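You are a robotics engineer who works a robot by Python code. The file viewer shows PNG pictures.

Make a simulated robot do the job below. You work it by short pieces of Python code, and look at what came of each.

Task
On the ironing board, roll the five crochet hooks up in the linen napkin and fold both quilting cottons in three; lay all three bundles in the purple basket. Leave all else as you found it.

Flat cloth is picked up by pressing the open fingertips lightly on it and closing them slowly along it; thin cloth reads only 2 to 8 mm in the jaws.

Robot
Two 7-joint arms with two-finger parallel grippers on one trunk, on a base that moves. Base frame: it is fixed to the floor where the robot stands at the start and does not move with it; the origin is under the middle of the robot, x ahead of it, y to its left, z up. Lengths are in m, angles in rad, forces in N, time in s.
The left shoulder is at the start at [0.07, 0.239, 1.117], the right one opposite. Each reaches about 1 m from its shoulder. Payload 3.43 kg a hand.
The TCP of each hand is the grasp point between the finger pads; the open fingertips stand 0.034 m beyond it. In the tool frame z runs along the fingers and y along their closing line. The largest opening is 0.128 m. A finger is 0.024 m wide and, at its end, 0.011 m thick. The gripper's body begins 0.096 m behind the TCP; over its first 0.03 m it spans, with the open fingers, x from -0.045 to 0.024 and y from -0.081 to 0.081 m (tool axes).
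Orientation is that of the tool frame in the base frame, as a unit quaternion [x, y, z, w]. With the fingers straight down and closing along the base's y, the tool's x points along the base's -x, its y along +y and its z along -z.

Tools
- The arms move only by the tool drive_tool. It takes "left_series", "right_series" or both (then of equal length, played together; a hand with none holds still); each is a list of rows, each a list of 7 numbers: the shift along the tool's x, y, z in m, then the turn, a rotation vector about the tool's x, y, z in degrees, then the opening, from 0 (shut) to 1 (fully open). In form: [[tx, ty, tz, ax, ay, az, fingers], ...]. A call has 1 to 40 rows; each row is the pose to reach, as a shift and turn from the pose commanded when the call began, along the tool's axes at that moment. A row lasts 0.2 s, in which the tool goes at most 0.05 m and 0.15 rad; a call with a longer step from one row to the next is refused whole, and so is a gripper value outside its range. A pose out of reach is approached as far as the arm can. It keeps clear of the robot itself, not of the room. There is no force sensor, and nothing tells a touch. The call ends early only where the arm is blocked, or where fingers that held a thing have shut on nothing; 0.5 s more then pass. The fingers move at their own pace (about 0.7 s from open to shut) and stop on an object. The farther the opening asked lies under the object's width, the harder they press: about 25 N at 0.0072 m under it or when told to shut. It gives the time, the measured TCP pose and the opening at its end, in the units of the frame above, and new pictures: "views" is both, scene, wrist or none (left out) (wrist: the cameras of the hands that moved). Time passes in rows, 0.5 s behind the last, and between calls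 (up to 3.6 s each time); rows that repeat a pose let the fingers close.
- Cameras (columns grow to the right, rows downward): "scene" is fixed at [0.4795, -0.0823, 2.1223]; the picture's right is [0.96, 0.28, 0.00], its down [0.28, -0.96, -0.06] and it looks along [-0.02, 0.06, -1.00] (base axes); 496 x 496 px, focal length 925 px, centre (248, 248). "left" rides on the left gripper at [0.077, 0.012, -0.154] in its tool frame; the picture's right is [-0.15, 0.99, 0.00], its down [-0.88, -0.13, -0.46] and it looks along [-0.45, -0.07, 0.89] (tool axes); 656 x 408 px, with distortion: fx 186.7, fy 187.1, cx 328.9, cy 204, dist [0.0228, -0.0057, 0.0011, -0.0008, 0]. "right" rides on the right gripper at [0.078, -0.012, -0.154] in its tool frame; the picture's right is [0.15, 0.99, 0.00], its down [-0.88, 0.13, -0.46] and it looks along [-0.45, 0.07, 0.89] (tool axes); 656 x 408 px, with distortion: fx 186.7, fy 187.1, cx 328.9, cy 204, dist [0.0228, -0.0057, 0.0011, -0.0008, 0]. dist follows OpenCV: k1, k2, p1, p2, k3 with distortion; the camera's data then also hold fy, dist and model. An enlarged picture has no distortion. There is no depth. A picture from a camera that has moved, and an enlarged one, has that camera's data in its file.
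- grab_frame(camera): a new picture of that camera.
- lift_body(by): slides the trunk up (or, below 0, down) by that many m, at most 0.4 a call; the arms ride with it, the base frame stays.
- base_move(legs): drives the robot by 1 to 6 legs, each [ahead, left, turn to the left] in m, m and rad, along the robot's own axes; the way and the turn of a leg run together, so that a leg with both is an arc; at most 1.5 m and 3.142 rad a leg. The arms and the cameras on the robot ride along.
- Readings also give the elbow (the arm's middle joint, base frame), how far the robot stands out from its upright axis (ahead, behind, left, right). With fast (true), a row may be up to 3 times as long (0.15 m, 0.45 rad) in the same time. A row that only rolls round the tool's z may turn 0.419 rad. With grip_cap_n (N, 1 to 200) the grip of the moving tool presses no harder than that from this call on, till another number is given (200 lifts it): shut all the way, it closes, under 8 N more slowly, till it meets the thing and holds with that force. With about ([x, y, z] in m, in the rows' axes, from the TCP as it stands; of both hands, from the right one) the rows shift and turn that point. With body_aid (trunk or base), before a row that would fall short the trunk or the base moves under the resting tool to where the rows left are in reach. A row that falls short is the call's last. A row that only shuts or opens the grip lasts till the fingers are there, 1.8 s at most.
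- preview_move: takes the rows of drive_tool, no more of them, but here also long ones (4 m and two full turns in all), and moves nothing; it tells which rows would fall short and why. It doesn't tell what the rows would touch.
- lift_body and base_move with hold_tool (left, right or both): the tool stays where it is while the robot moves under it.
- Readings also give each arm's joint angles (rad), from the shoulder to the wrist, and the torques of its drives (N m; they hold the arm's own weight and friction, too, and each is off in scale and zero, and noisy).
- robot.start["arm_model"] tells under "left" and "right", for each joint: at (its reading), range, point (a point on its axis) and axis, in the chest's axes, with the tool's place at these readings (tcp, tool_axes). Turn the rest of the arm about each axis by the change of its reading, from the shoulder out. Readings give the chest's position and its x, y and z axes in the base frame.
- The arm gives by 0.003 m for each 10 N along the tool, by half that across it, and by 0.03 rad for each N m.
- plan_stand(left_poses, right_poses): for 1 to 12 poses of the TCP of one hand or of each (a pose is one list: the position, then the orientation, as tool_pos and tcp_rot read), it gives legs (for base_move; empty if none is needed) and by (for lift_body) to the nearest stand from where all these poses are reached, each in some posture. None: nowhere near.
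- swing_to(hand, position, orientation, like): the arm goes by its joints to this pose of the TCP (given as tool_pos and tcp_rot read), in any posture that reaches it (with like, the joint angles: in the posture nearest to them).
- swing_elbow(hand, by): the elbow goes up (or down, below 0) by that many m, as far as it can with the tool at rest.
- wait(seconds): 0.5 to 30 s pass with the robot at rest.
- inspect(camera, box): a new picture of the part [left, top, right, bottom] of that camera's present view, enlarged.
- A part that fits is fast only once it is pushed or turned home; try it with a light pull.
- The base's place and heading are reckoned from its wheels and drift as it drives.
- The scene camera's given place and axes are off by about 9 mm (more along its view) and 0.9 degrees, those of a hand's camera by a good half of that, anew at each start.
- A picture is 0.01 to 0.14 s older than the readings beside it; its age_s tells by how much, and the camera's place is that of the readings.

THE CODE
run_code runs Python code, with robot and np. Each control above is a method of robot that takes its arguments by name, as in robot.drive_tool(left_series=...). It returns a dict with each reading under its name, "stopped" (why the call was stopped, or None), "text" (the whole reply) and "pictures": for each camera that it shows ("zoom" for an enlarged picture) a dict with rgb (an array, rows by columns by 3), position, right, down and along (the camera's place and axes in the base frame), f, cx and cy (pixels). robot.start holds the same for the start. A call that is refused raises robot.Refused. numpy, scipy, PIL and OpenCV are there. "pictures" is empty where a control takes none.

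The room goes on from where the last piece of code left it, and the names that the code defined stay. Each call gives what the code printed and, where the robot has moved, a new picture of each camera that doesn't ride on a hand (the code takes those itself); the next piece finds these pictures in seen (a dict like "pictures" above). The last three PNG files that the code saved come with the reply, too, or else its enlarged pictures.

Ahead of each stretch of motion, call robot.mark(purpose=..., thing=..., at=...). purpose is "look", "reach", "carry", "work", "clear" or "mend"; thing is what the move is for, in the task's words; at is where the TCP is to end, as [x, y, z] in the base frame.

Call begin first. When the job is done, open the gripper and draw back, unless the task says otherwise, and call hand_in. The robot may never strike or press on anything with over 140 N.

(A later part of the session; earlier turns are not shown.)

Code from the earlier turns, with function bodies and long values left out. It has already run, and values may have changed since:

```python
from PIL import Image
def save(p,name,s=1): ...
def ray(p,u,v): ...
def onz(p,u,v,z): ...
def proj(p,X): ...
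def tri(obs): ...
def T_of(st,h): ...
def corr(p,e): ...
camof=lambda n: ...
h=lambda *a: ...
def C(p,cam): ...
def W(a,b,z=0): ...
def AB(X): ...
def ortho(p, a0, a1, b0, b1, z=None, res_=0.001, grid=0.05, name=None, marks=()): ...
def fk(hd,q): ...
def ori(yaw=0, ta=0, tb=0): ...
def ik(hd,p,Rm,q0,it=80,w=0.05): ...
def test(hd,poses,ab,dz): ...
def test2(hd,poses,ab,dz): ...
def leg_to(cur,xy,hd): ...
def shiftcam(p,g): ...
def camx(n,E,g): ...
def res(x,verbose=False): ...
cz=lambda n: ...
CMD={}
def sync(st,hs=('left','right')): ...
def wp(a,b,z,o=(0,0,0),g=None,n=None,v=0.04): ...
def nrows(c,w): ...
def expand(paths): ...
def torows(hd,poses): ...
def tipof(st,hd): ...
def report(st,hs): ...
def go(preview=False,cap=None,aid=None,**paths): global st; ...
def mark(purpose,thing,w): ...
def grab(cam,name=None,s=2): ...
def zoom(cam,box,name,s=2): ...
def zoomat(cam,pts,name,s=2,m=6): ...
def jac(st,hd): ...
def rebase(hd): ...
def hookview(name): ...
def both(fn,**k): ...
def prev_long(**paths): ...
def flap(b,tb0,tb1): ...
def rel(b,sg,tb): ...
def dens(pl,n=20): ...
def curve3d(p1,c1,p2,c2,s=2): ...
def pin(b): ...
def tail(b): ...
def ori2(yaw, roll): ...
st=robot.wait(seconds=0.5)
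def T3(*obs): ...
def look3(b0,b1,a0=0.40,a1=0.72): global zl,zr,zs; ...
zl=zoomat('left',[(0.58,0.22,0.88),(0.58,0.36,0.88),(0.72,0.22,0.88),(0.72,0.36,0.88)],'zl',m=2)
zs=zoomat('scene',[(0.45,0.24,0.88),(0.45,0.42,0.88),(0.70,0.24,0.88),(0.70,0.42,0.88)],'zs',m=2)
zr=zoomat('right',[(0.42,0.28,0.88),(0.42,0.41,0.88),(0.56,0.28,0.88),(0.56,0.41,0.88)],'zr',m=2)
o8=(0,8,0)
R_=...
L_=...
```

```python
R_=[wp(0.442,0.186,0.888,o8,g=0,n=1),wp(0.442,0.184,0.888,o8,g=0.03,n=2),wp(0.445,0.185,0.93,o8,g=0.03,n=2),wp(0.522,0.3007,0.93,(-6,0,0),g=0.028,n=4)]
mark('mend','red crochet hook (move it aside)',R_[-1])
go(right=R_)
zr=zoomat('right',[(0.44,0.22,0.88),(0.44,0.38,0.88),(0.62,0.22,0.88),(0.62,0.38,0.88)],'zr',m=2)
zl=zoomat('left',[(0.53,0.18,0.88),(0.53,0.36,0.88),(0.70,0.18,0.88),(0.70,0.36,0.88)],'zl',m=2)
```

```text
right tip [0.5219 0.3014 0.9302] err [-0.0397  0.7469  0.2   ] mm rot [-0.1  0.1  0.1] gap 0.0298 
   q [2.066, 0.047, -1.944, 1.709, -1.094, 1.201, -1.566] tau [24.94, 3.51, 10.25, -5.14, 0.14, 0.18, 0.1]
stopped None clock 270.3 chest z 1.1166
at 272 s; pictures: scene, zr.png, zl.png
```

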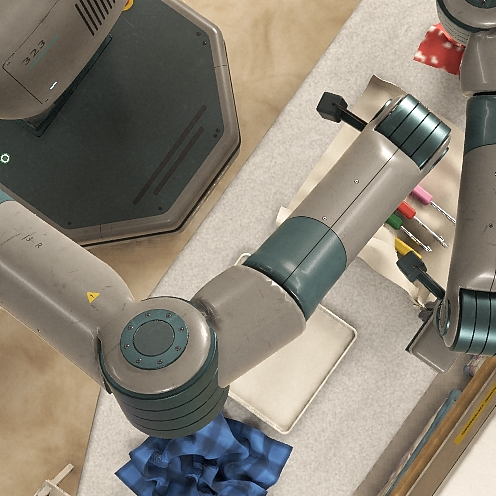

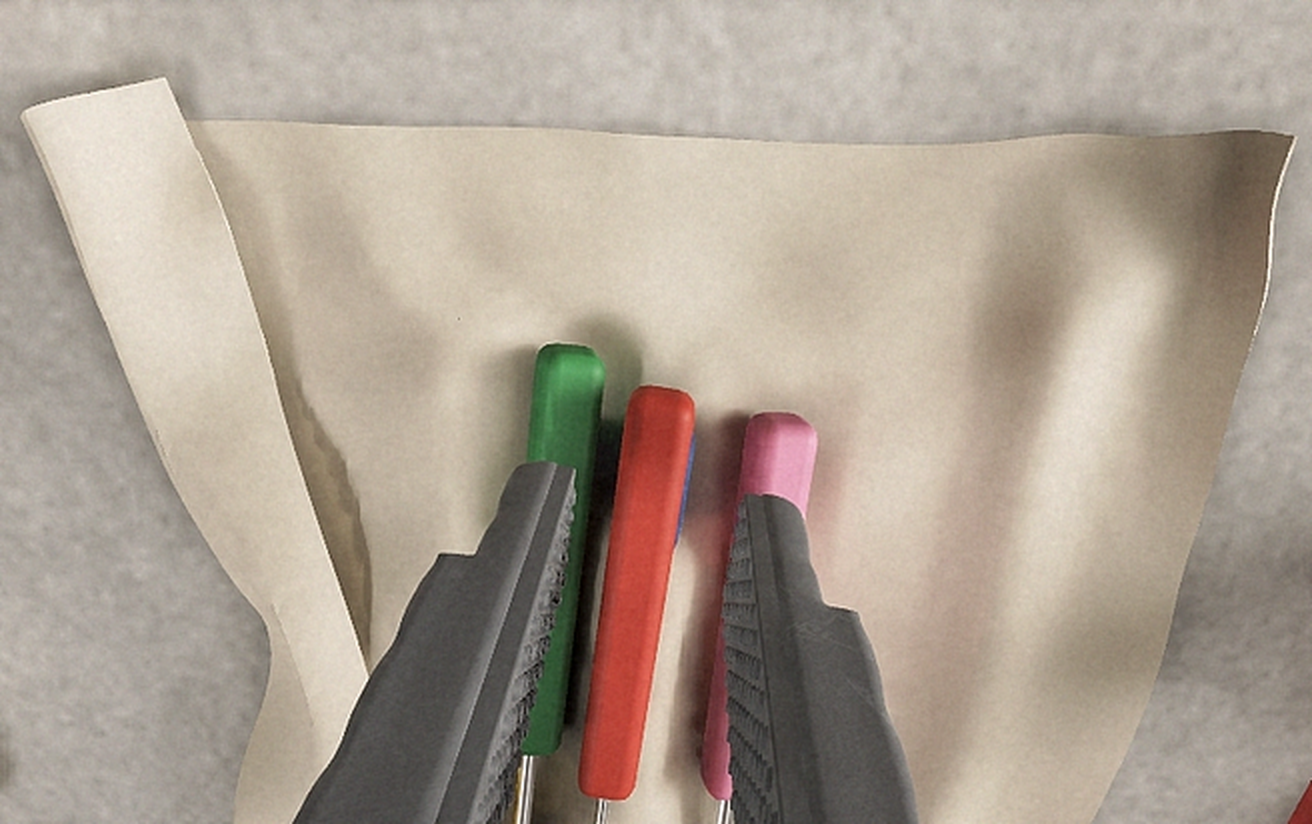

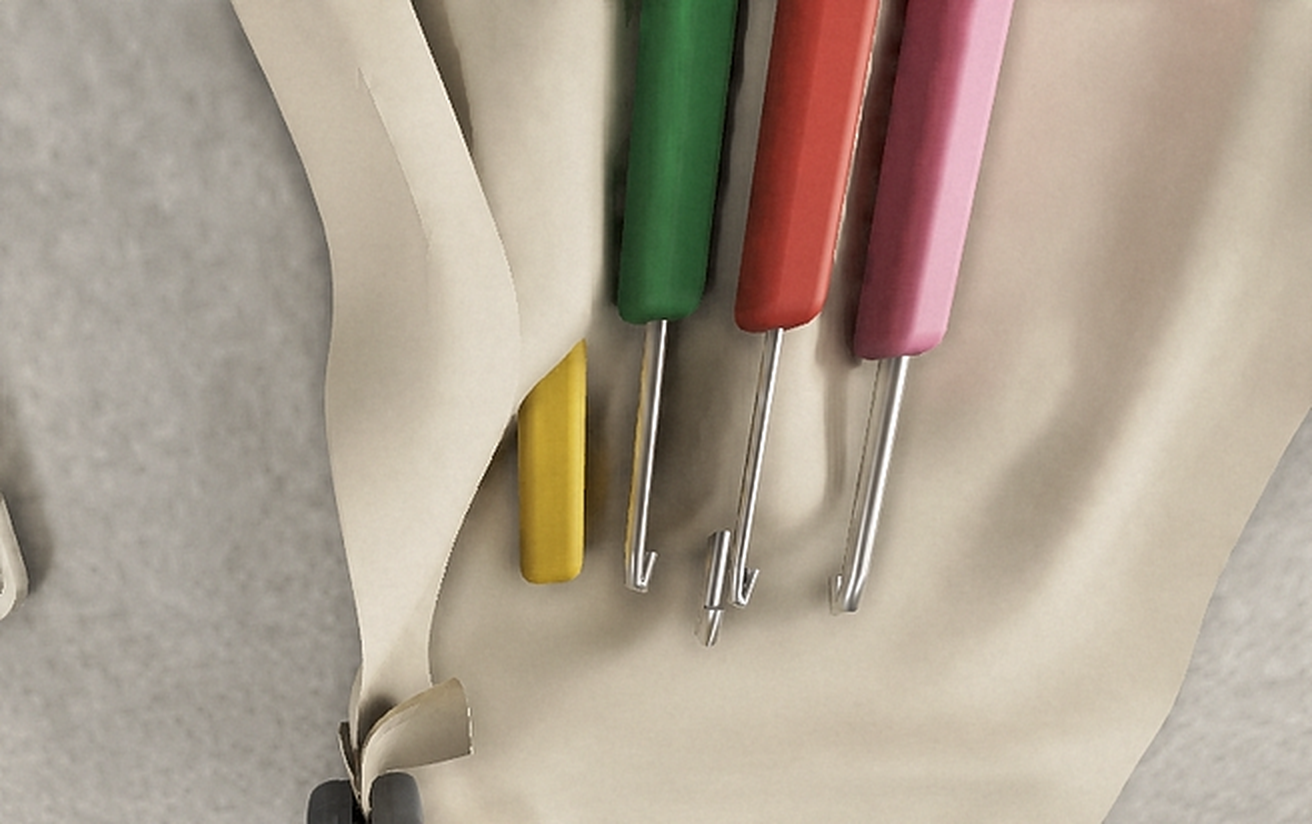

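```python
oa=(-6,0,0); ob=(-3,0,0)
R_=[wp(0.522,0.3005,0.9015,oa,g=0.026,n=2),wp(0.522,0.3005,0.9015,oa,g=0.007,n=2),wp(0.522,0.3005,0.9015,oa,g=0.007,n=1),wp(0.522,0.305,0.922,oa,n=2),wp(0.529,0.358,0.915,ob,n=2)]
mark('mend','red crochet hook (move it aside)',wp(0.529,0.36,0.891,ob))
go(right=R_)
if st['right_finger_gap']>0.0095:
    go(right=[wp(0.529,0.360,0.8915,ob,n=2),wp(0.529,0.360,0.8915,ob,g=0.024,n=2),wp(0.525,0.355,0.918,ob,g=0.024,n=2),wp(0.503,0.2815,0.92,oa,g=0.024,n=3)])
zr=zoomat('right',[(0.44,0.22,0.88),(0.44,0.39,0.88),(0.62,0.22,0.88),(0.62,0.39,0.88)],'zr',m=2)
zl=zoomat('left',[(0.53,0.18,0.88),(0.53,0.39,0.88),(0.70,0.18,0.88),(0.70,0.39,0.88)],'zl',m=2)
```

```text
right tip [0.5257 0.332  0.9187] err [ -3.3051 -26.1441   3.7   ] mm rot [ 0.2 -0.2 -1.6] gap 0.013 
   q [2.037, -0.019, -1.941, 1.637, -1.103, 1.197, -1.587] tau [25.2, 4.41, 10.44, -4.88, 0.12, 0.19, 0.06]
stopped None clock 274.5 chest z 1.1169
right tip [0.498  0.2564 0.9229] err [ -5.0861 -25.271    2.9   ] mm rot [ 0.3 -0.2 -1.4] gap 0.0242 
   q [2.093, 0.15, -1.969, 1.883, -1.14, 1.147, -1.48] tau [24.63, 2.75, 9.98, -5.35, 0.26, 0.34, 0.01]
stopped None clock 277.8 chest z 1.117
at 281 s; pictures: scene, zr.png, zl.png
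```

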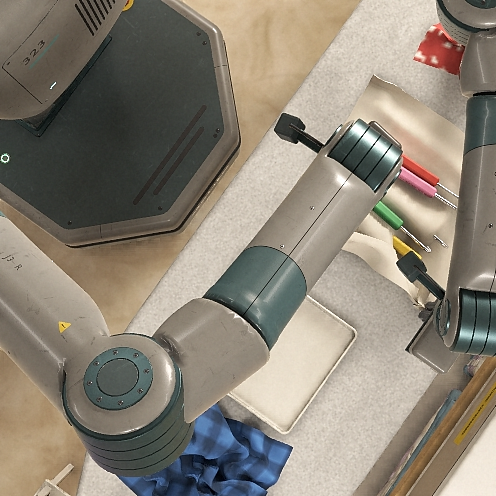

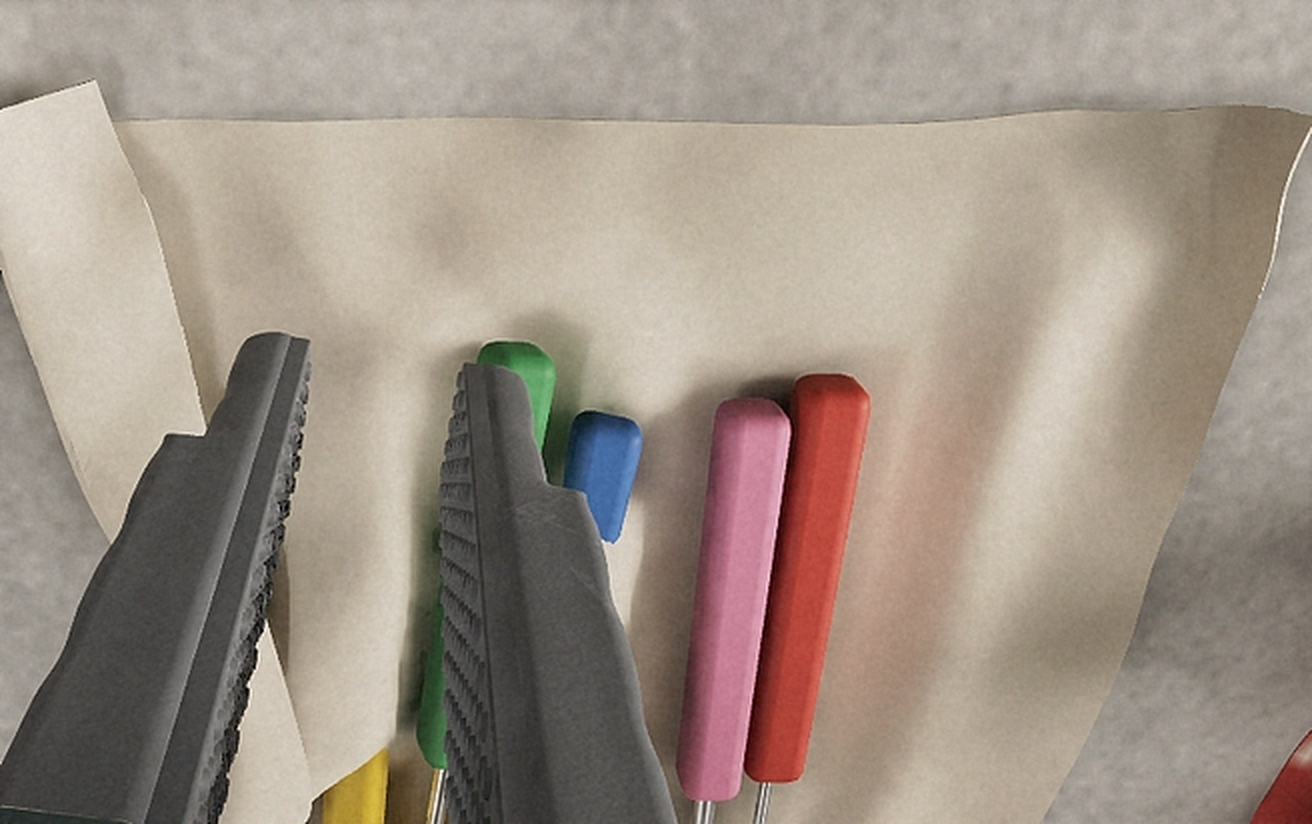

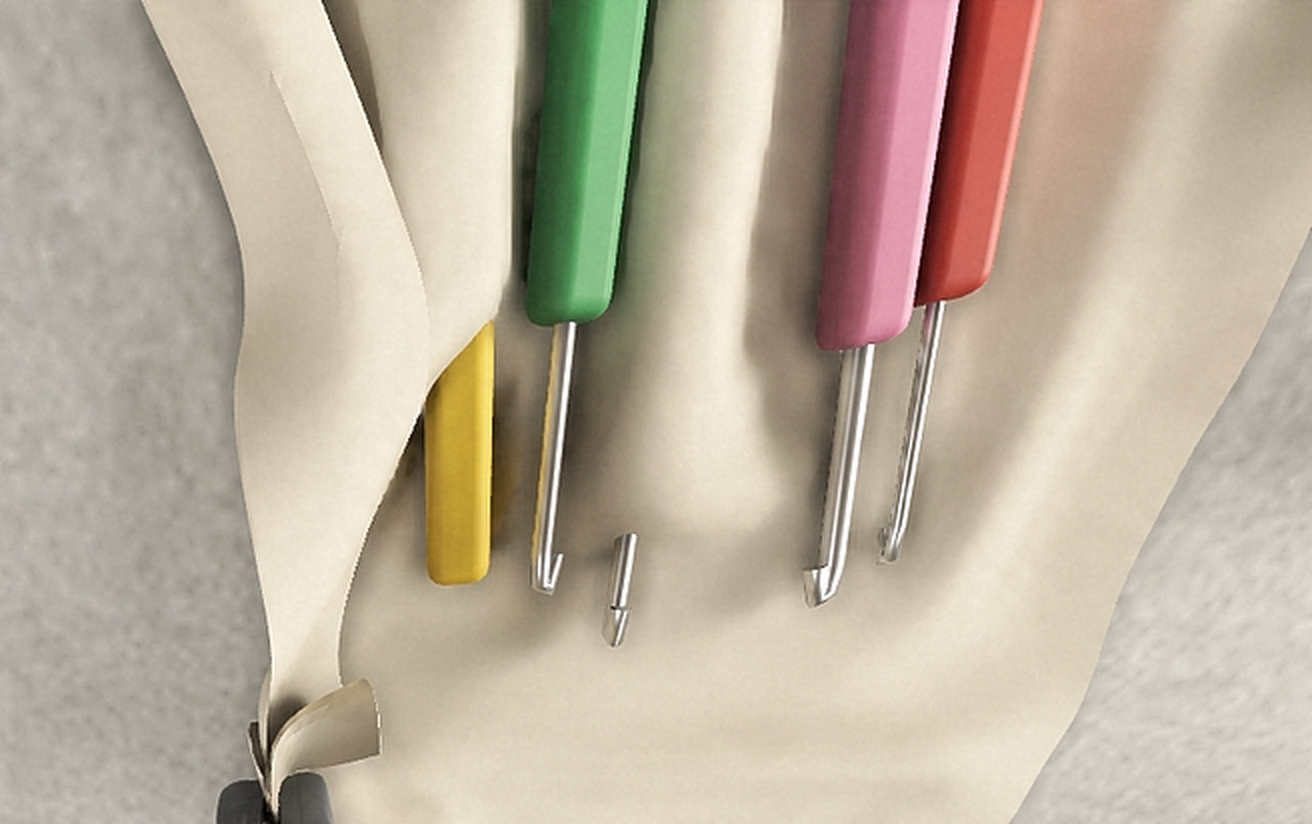

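```python
print(st['text'][:600])
sync(st,('right',))
def go(preview=False,cap=None,aid=None,**paths):
    global st,OK
    out=expand(paths); N=len(next(iter(out.values())))
    if preview:
        r=robot.preview_move(**{hd+'_series':torows(hd,o[:40]) for hd,o in out.items()}); print(N,'rows:',r['text'][:900]); return r
    OK=True
    for i in range(0,N,40):
        kw={hd+'_series':torows(hd,o[i:i+40]) for hd,o in out.items()}
        if cap is not None: kw['grip_cap_n']=cap
        if aid: kw['body_aid']=aid
        st=robot.drive_tool(**kw)
        for hd,o in out.items(): CMD[hd]=list(o[i:i+40][-1])
        bad=[hd for hd in out if np.linalg.norm(T_of(st,hd)[0]-CMD[hd][0])>0.008]
        if st['stopped'] or bad:
            OK=False; print('!!! NOT AS PLANNED',bad,'\n',st['text'][:1500]); report(st,paths); sync(st,tuple(out)); return st
    extra=[l for l in st['text'].split('\n') if not any(l.startswith(k) for k in st)]
    if extra: print(extra)
    report(st,paths); return st
print([k for k in st if k not in('text','pictures')])
ps=grab('scene')
im1=ortho(zr,0.48,0.68,0.22,0.39,z=0.892,res_=0.0003,grid=0.01)
im2=ortho(zl,0.48,0.68,0.22,0.39,z=0.892,res_=0.0003,grid=0.01)
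im=Image.new('RGB',(im1.width*2,im1.height)); im.paste(im1,(0,0)); im.paste(im2,(im1.width,0)); im.save('o.png')
print('pink root',T3((zr,705,801),(zl,856,346)),'red root',T3((zr,765,783),(zl,934,303)),'green root',T3((zr,438,769),(zl,565,323)))
```

```text
clock: 277.8
left_tool_pos: [0.7196, -0.0557, 0.9339]
left_tcp_rot: [0.176, 0.984, 0.001, 0.0]
left_finger_gap: 0.0028
left_joint angles: [1.754, 0.122, -1.74, 1.204, 1.789, -1.501, 1.065]
left_joint torques: [28.75, 0.02, 6.57, -0.31, 0.22, 0.12, 0.08]
left_elbow: [0.632, 0.273, 1.1899]
right_tool_pos: [0.556, 0.0666, 0.9569]
right_tcp_rot: [0.24, 0.971, 0.003, 0.001]
right_finger_gap: 0.0242
right_joint angles: [2.093, 0.15, -1.969, 1.883, -1.14, 1.147, -1.48]
right_joint torques: [24.63, 2.75, 9.98, -5.35, 0.26, 0.34, 0.01]
right_elbow: [0.402, -0.21, 1.32]
right joints allow a turn about t
['stopped', 'clock', 'left_tool_pos', 'left_tcp_rot', 'left_finger_gap', 'left_joint angles', 'left_joint torques', 'left_elbow', 'right_tool_pos', 'right_tcp_rot', 'right_finger_gap', 'right_joint angles', 'right_joint torques', 'right_elbow', "right joints allow a turn about the tool's z of", 'trunk travel left (down, up)', 'robot x, y, heading', 'stands out', 'chest position', 'chest axes']
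pink root (array([0.6113, 0.3332, 0.8869]), [0.0011, 0.0011]) red root (array([0.6058, 0.3472, 0.8868]), [0.0007, 0.0007]) green root (array([0.5984, 0.2699, 0.8934]), [0.0002, 0.0002])
at 281 s; pictures: o.png
```

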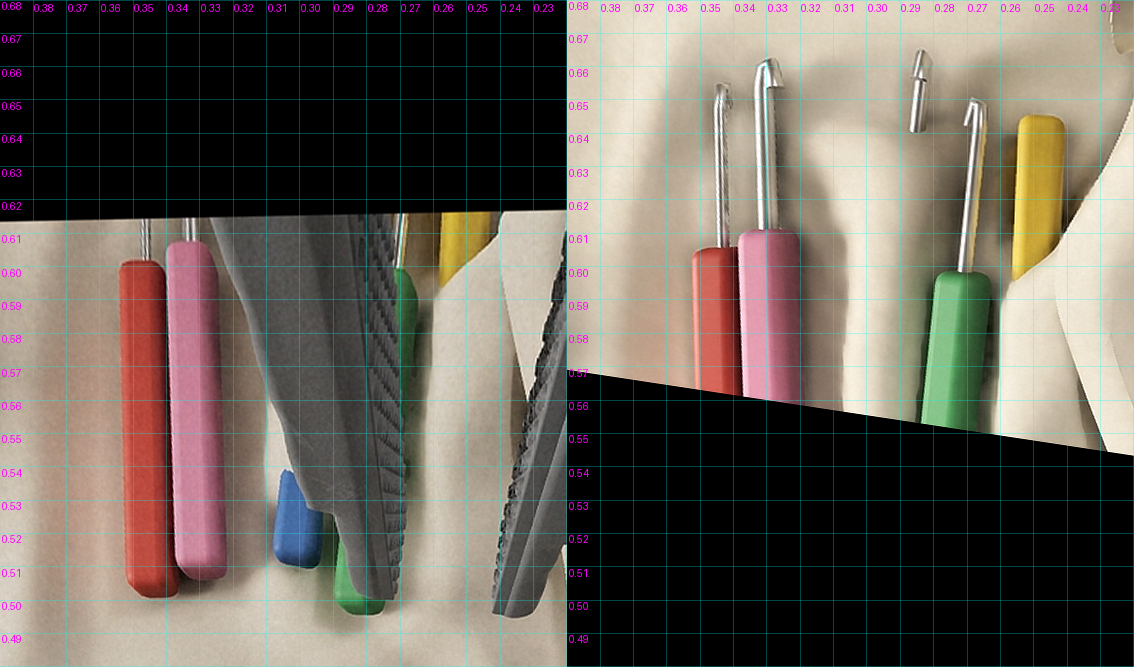

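```python
oa=(-6.3,12,0); ob=(0,12,0)
R_=[wp(0.4995,0.2815,0.912,oa,g=0.022,n=2),wp(0.4995,0.2815,0.8865,oa,g=0.022,n=2),wp(0.4995,0.2815,0.8865,oa,g=0.004,n=2),wp(0.4995,0.2815,0.8865,oa,g=0.004,n=1),wp(0.4995,0.284,0.915,oa,n=2),wp(0.507,0.340,0.915,ob,n=3)]
mark('mend','green crochet hook (onto the pink and red ones)',wp(0.507,0.34,0.901,ob))
go(right=R_)
zr=zoomat('right',[(0.46,0.26,0.88),(0.46,0.39,0.88),(0.62,0.26,0.88),(0.62,0.39,0.88)],'zr',m=2)
zl=zoomat('left',[(0.53,0.22,0.88),(0.53,0.39,0.90),(0.70,0.22,0.88),(0.70,0.39,0.90)],'zl',m=2)
```

```text
right tip [0.5069 0.3398 0.9152] err [ 0.0134 -0.0098  0.243 ] mm rot [-0.2  0.3 -0.1] gap 0.013 
   q [2.135, -0.075, -1.977, 1.826, -1.3, 1.087, -1.384] tau [23.01, 5.99, 9.63, -5.78, 0.1, 0.42, 0.1]
stopped None clock 284.5 chest z 1.1172
at 285 s; pictures: scene, zr.png, zl.png
```

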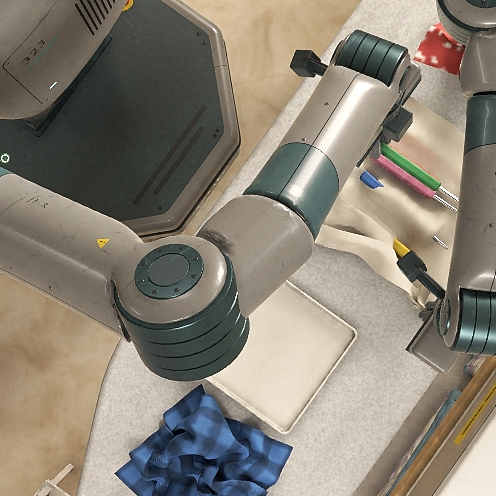

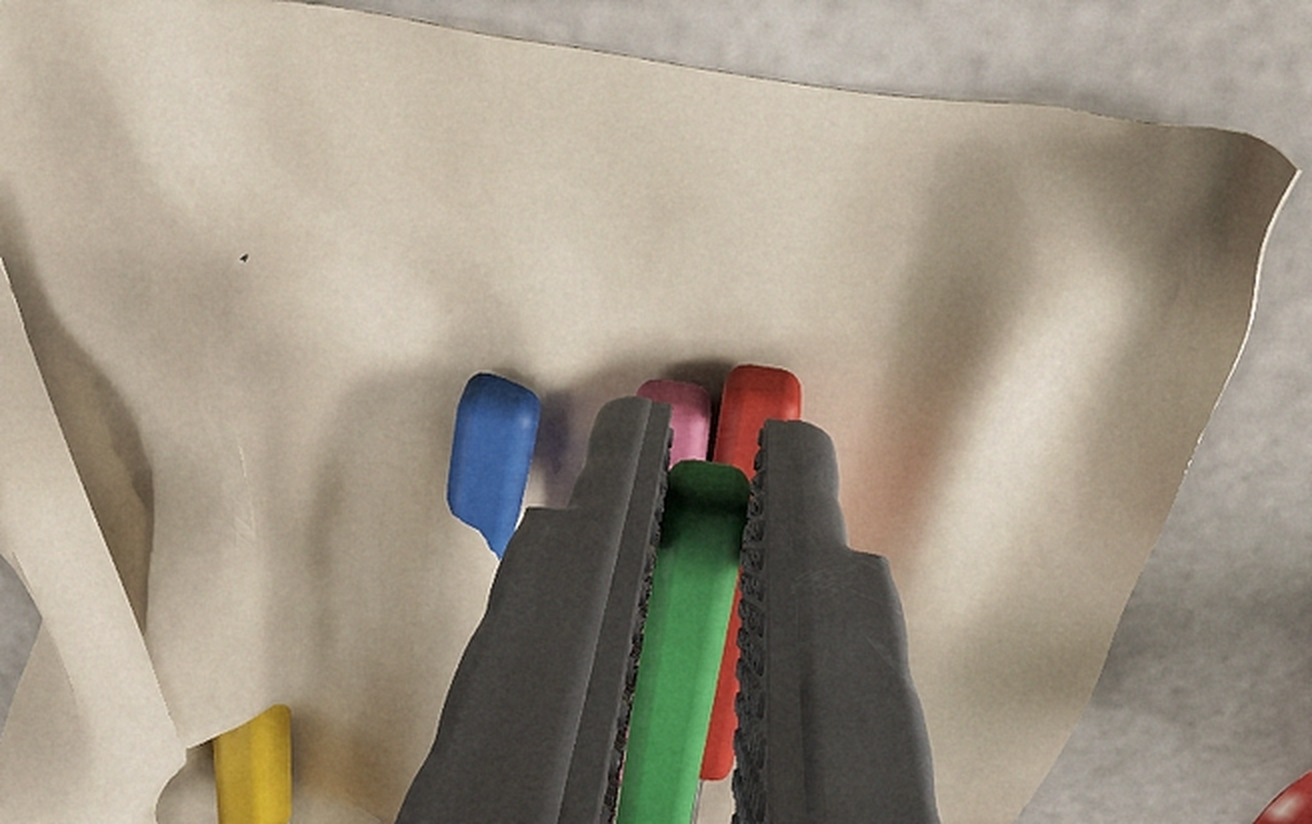

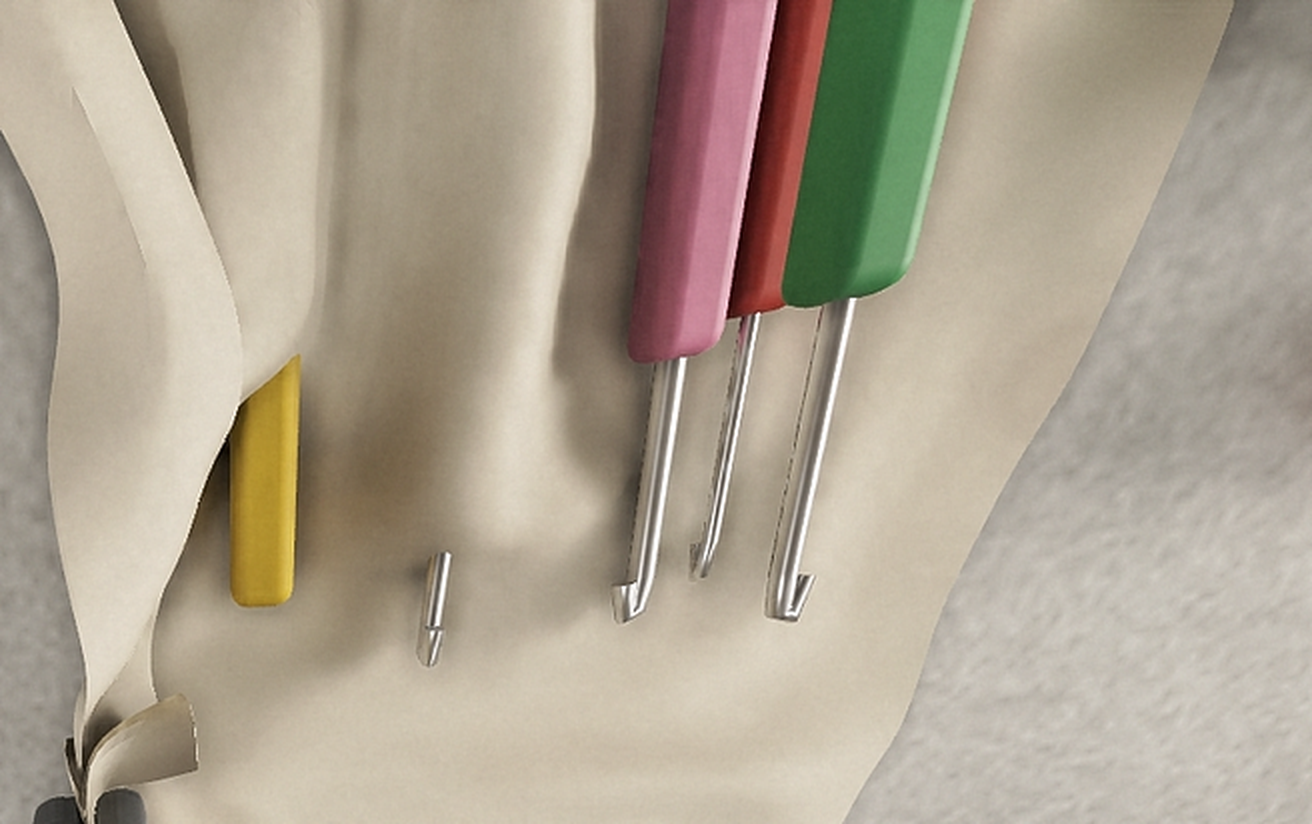

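```python
ob=(0,12,0); oc=(-5,25,0)
go(right=[wp(0.507,0.3395,0.9012,ob,n=2),wp(0.507,0.3395,0.9012,ob,g=0.024,n=2),wp(0.500,0.3395,0.918,ob,g=0.024,n=1)])
if OK:
    R_=[wp(0.503,0.32,0.918,(-2,18,0),g=0.024,n=1),wp(0.506,0.30,0.915,oc,g=0.024,n=2),wp(0.506,0.30,0.913,oc,n=2),wp(0.508,0.30,0.908,oc,n=4)]
    L_=[wp(0.696,0.188,0.888,g=0,n=1),wp(0.697,0.186,0.888,g=0.03,n=2),wp(0.695,0.19,0.93,g=0.03,n=2),wp(0.620,0.291,0.925,(-5,0,0),g=0.026,n=4)]
    mark('mend','blue crochet hook (draw it out of the cloth)',R_[-1])
    go(left=L_,right=R_)
zr=zoomat('right',[(0.47,0.25,0.88),(0.47,0.37,0.88),(0.60,0.25,0.88),(0.60,0.37,0.88)],'zr',m=2)
zl=zoomat('left',[(0.50,0.22,0.88),(0.50,0.37,0.90),(0.68,0.22,0.88),(0.68,0.37,0.90)],'zl',m=2)
```

```text
right tip [0.5001 0.3394 0.9176] err [ 0.1302  0.0642 -0.357 ] mm rot [-0.1  0.1 -0.1] gap 0.0241 
   q [2.14, -0.072, -1.967, 1.845, -1.304, 1.091, -1.367] tau [23.79, 5.88, 10.12, -5.39, 0.11, 0.38, 0.04]
stopped None clock 287.9 chest z 1.1172
left tip [0.6194 0.2926 0.9253] err [-0.5331  1.5788  0.3   ] mm rot [ 0.   0.1 -0.1] gap 0.027 
   q [1.813, 0.408, -1.71, 1.648, 1.787, -1.513, 1.133] tau [26.44, -1.24, 6.64, -0.46, 0.22, 0.03, 0.09]
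right tip [0.5077 0.2995 0.9079] err [-0.2802 -0.2308 -0.1145] mm rot [-0.4  0.1 -0.3] gap 0.0241 
   q [2.248, -0.086, -2.084, 2.072, -1.606, 0.998, -0.955] tau [21.6, 6.09, 7.88, -4.69, -0.18, 0.46, 0.13]
stopped None clock 291.4 chest z 1.1172
at 294 s; pictures: scene, zr.png, zl.png
```

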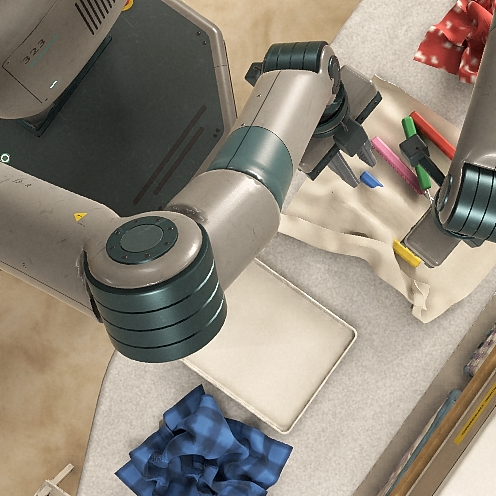

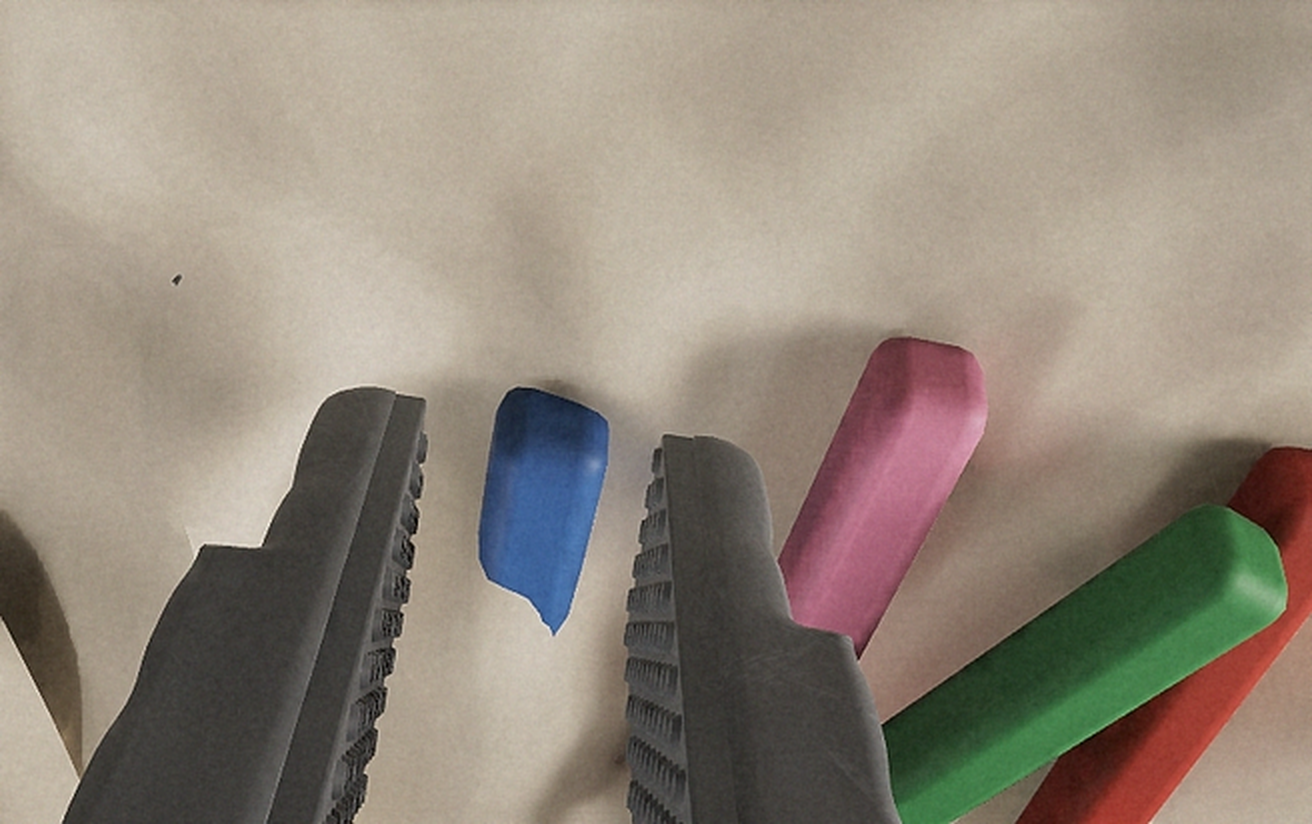

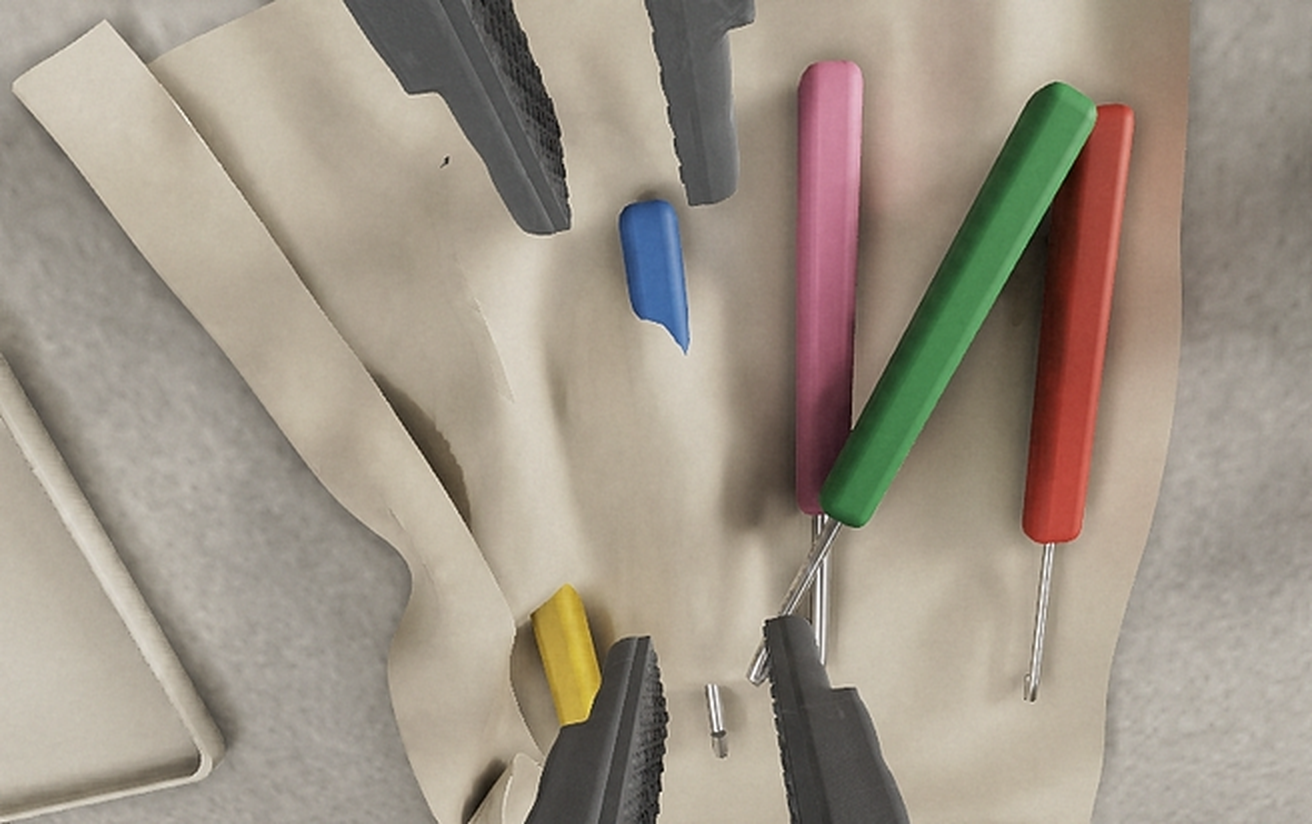

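```python
zs=zoomat('scene',[(0.48,0.26,0.88),(0.48,0.41,0.88),(0.62,0.26,0.88),(0.62,0.41,0.88)],'zs',m=2)
zl=zoomat('left',[(0.50,0.22,0.88),(0.50,0.37,0.90),(0.68,0.22,0.88),(0.68,0.37,0.90)],'zl',m=2)
ortho(zl,0.47,0.69,0.18,0.44,z=0.89,res_=0.0003,grid=0.01,name='o.png')
```

```text
at 294 s; pictures: zs.png, zl.png, o.png
```

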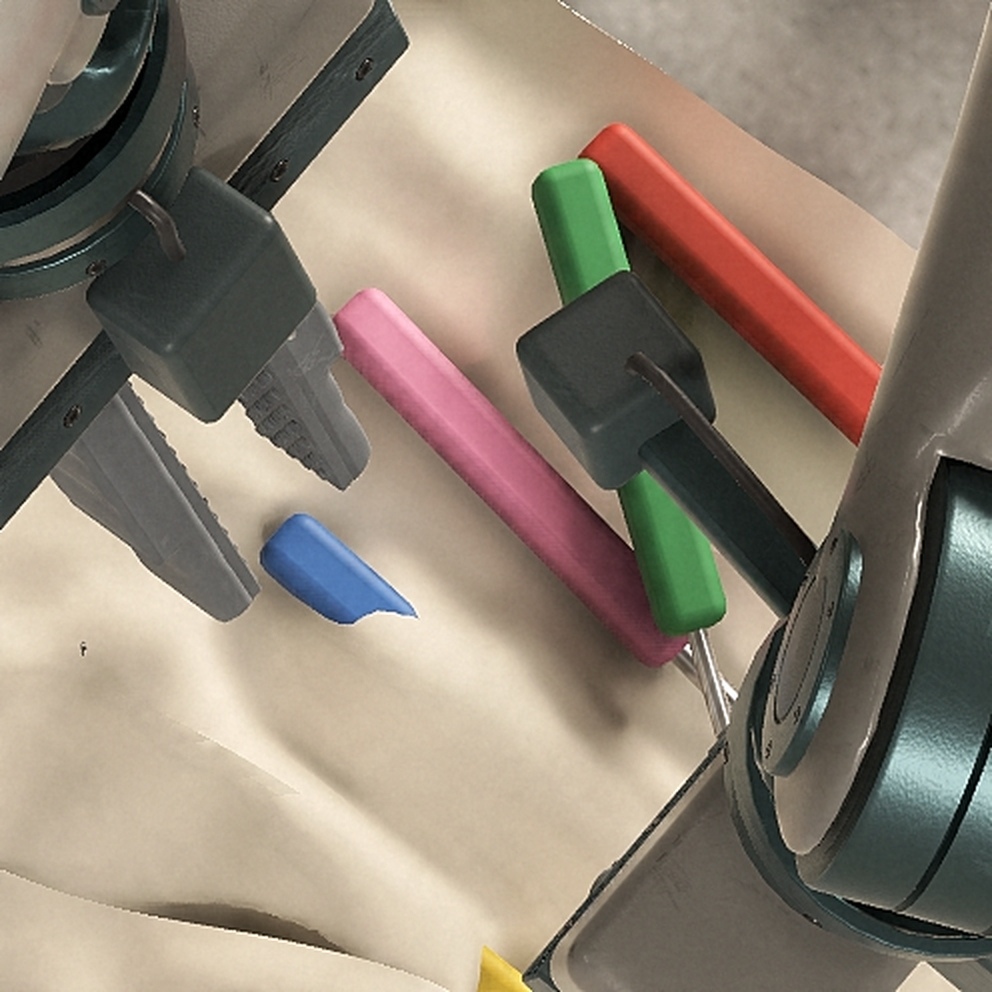

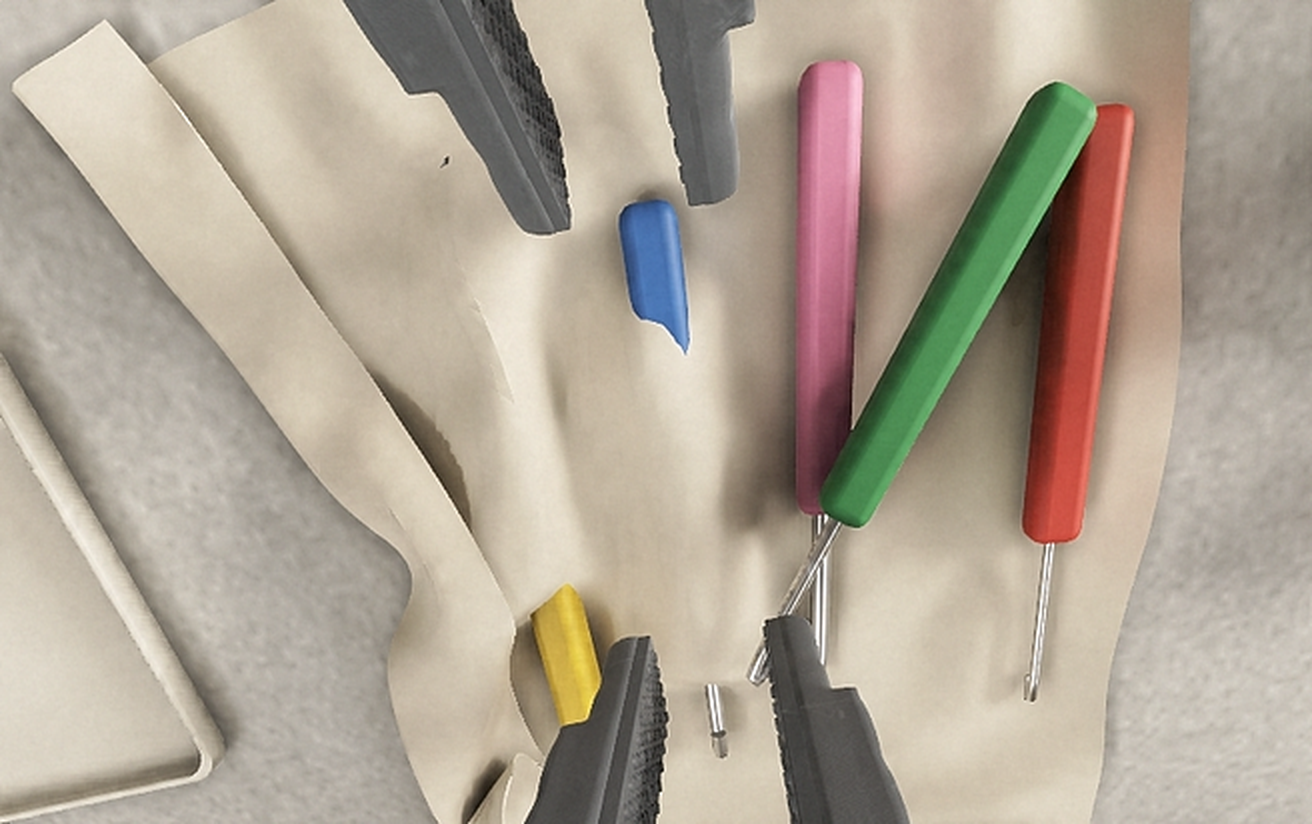

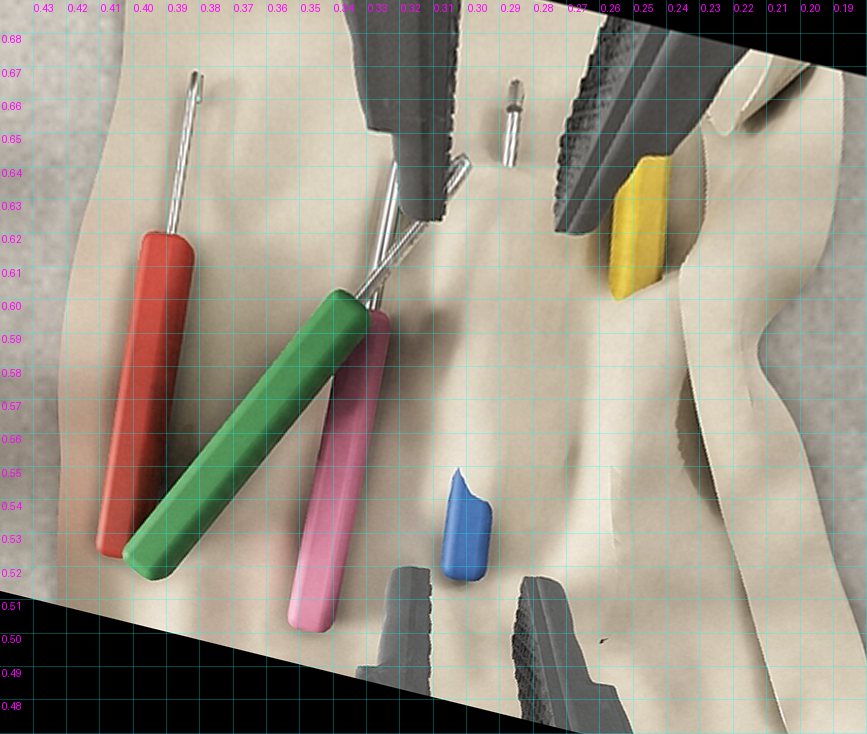

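```python
oc=(-5.5,25,0); ol=(-5.5,0,0)
R_=[wp(0.520,0.3008,0.8868,oc,g=0.024,n=4),wp(0.520,0.3008,0.8868,oc,g=0.0,n=2),wp(0.520,0.3008,0.8868,oc,g=0.0,n=1)]
L_=[wp(0.600,0.2922,0.903,ol,g=0.023,n=2),wp(0.600,0.2922,0.8778,ol,g=0.023,n=3),wp(0.600,0.2922,0.8778,ol,g=0.023,n=1)]
mark('mend','blue crochet hook (draw it out of the cloth)',wp(0.49,0.303,0.925,oc))
go(left=L_,right=R_)
print(st['left_joint torques'])
if OK and st['right_finger_gap']>0.009:
    go(right=[wp(0.516,0.3012,0.905,oc,n=3),wp(0.500,0.3027,0.922,oc,n=3)])
zr=zoomat('right',[(0.47,0.25,0.88),(0.47,0.37,0.88),(0.62,0.25,0.88),(0.62,0.37,0.88)],'zr',m=2)
zl=zoomat('left',[(0.48,0.22,0.88),(0.48,0.40,0.90),(0.68,0.22,0.88),(0.68,0.40,0.90)],'zl',m=2)
zs=zoomat('scene',[(0.48,0.26,0.88),(0.48,0.36,0.88),(0.62,0.26,0.88),(0.62,0.36,0.88)],'zs',m=2)
```

```text
left tip [0.5999 0.2927 0.8807] err [-0.3476  0.5849  2.9   ] mm rot [-0.2 -0.3 -0.2] gap 0.0226 
   q [1.772, 0.428, -1.758, 1.742, 1.728, -1.44, 1.192] tau [22.06, -1.39, 4.69, 0.82, -0.02, 0.0, 0.2]
right tip [0.5197 0.3    0.8879] err [-0.3992 -0.5598  1.0855] mm rot [-0.4 -0.1 -0.2] gap 0.013 
   q [2.206, -0.094, -2.117, 2.046, -1.653, 0.988, -0.935] tau [21.64, 4.82, 8.11, -4.21, -0.01, 0.33, 0.04]
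stopped None clock 296.0 chest z 1.1164
[22.06, -1.39, 4.69, 0.82, -0.02, 0.0, 0.2]
right tip [0.5002 0.3022 0.9221] err [ 0.2247 -0.2769  0.0855] mm rot [-0.3  0.1 -0.3] gap 0.013 
   q [2.274, -0.08, -2.056, 2.077, -1.567, 1.009, -0.958] tau [21.42, 6.66, 8.41, -5.04, -0.16, 0.64, 0.06]
stopped None clock 297.9 chest z 1.1163
at 298 s; pictures: scene, zr.png, zl.png, zs.png
```

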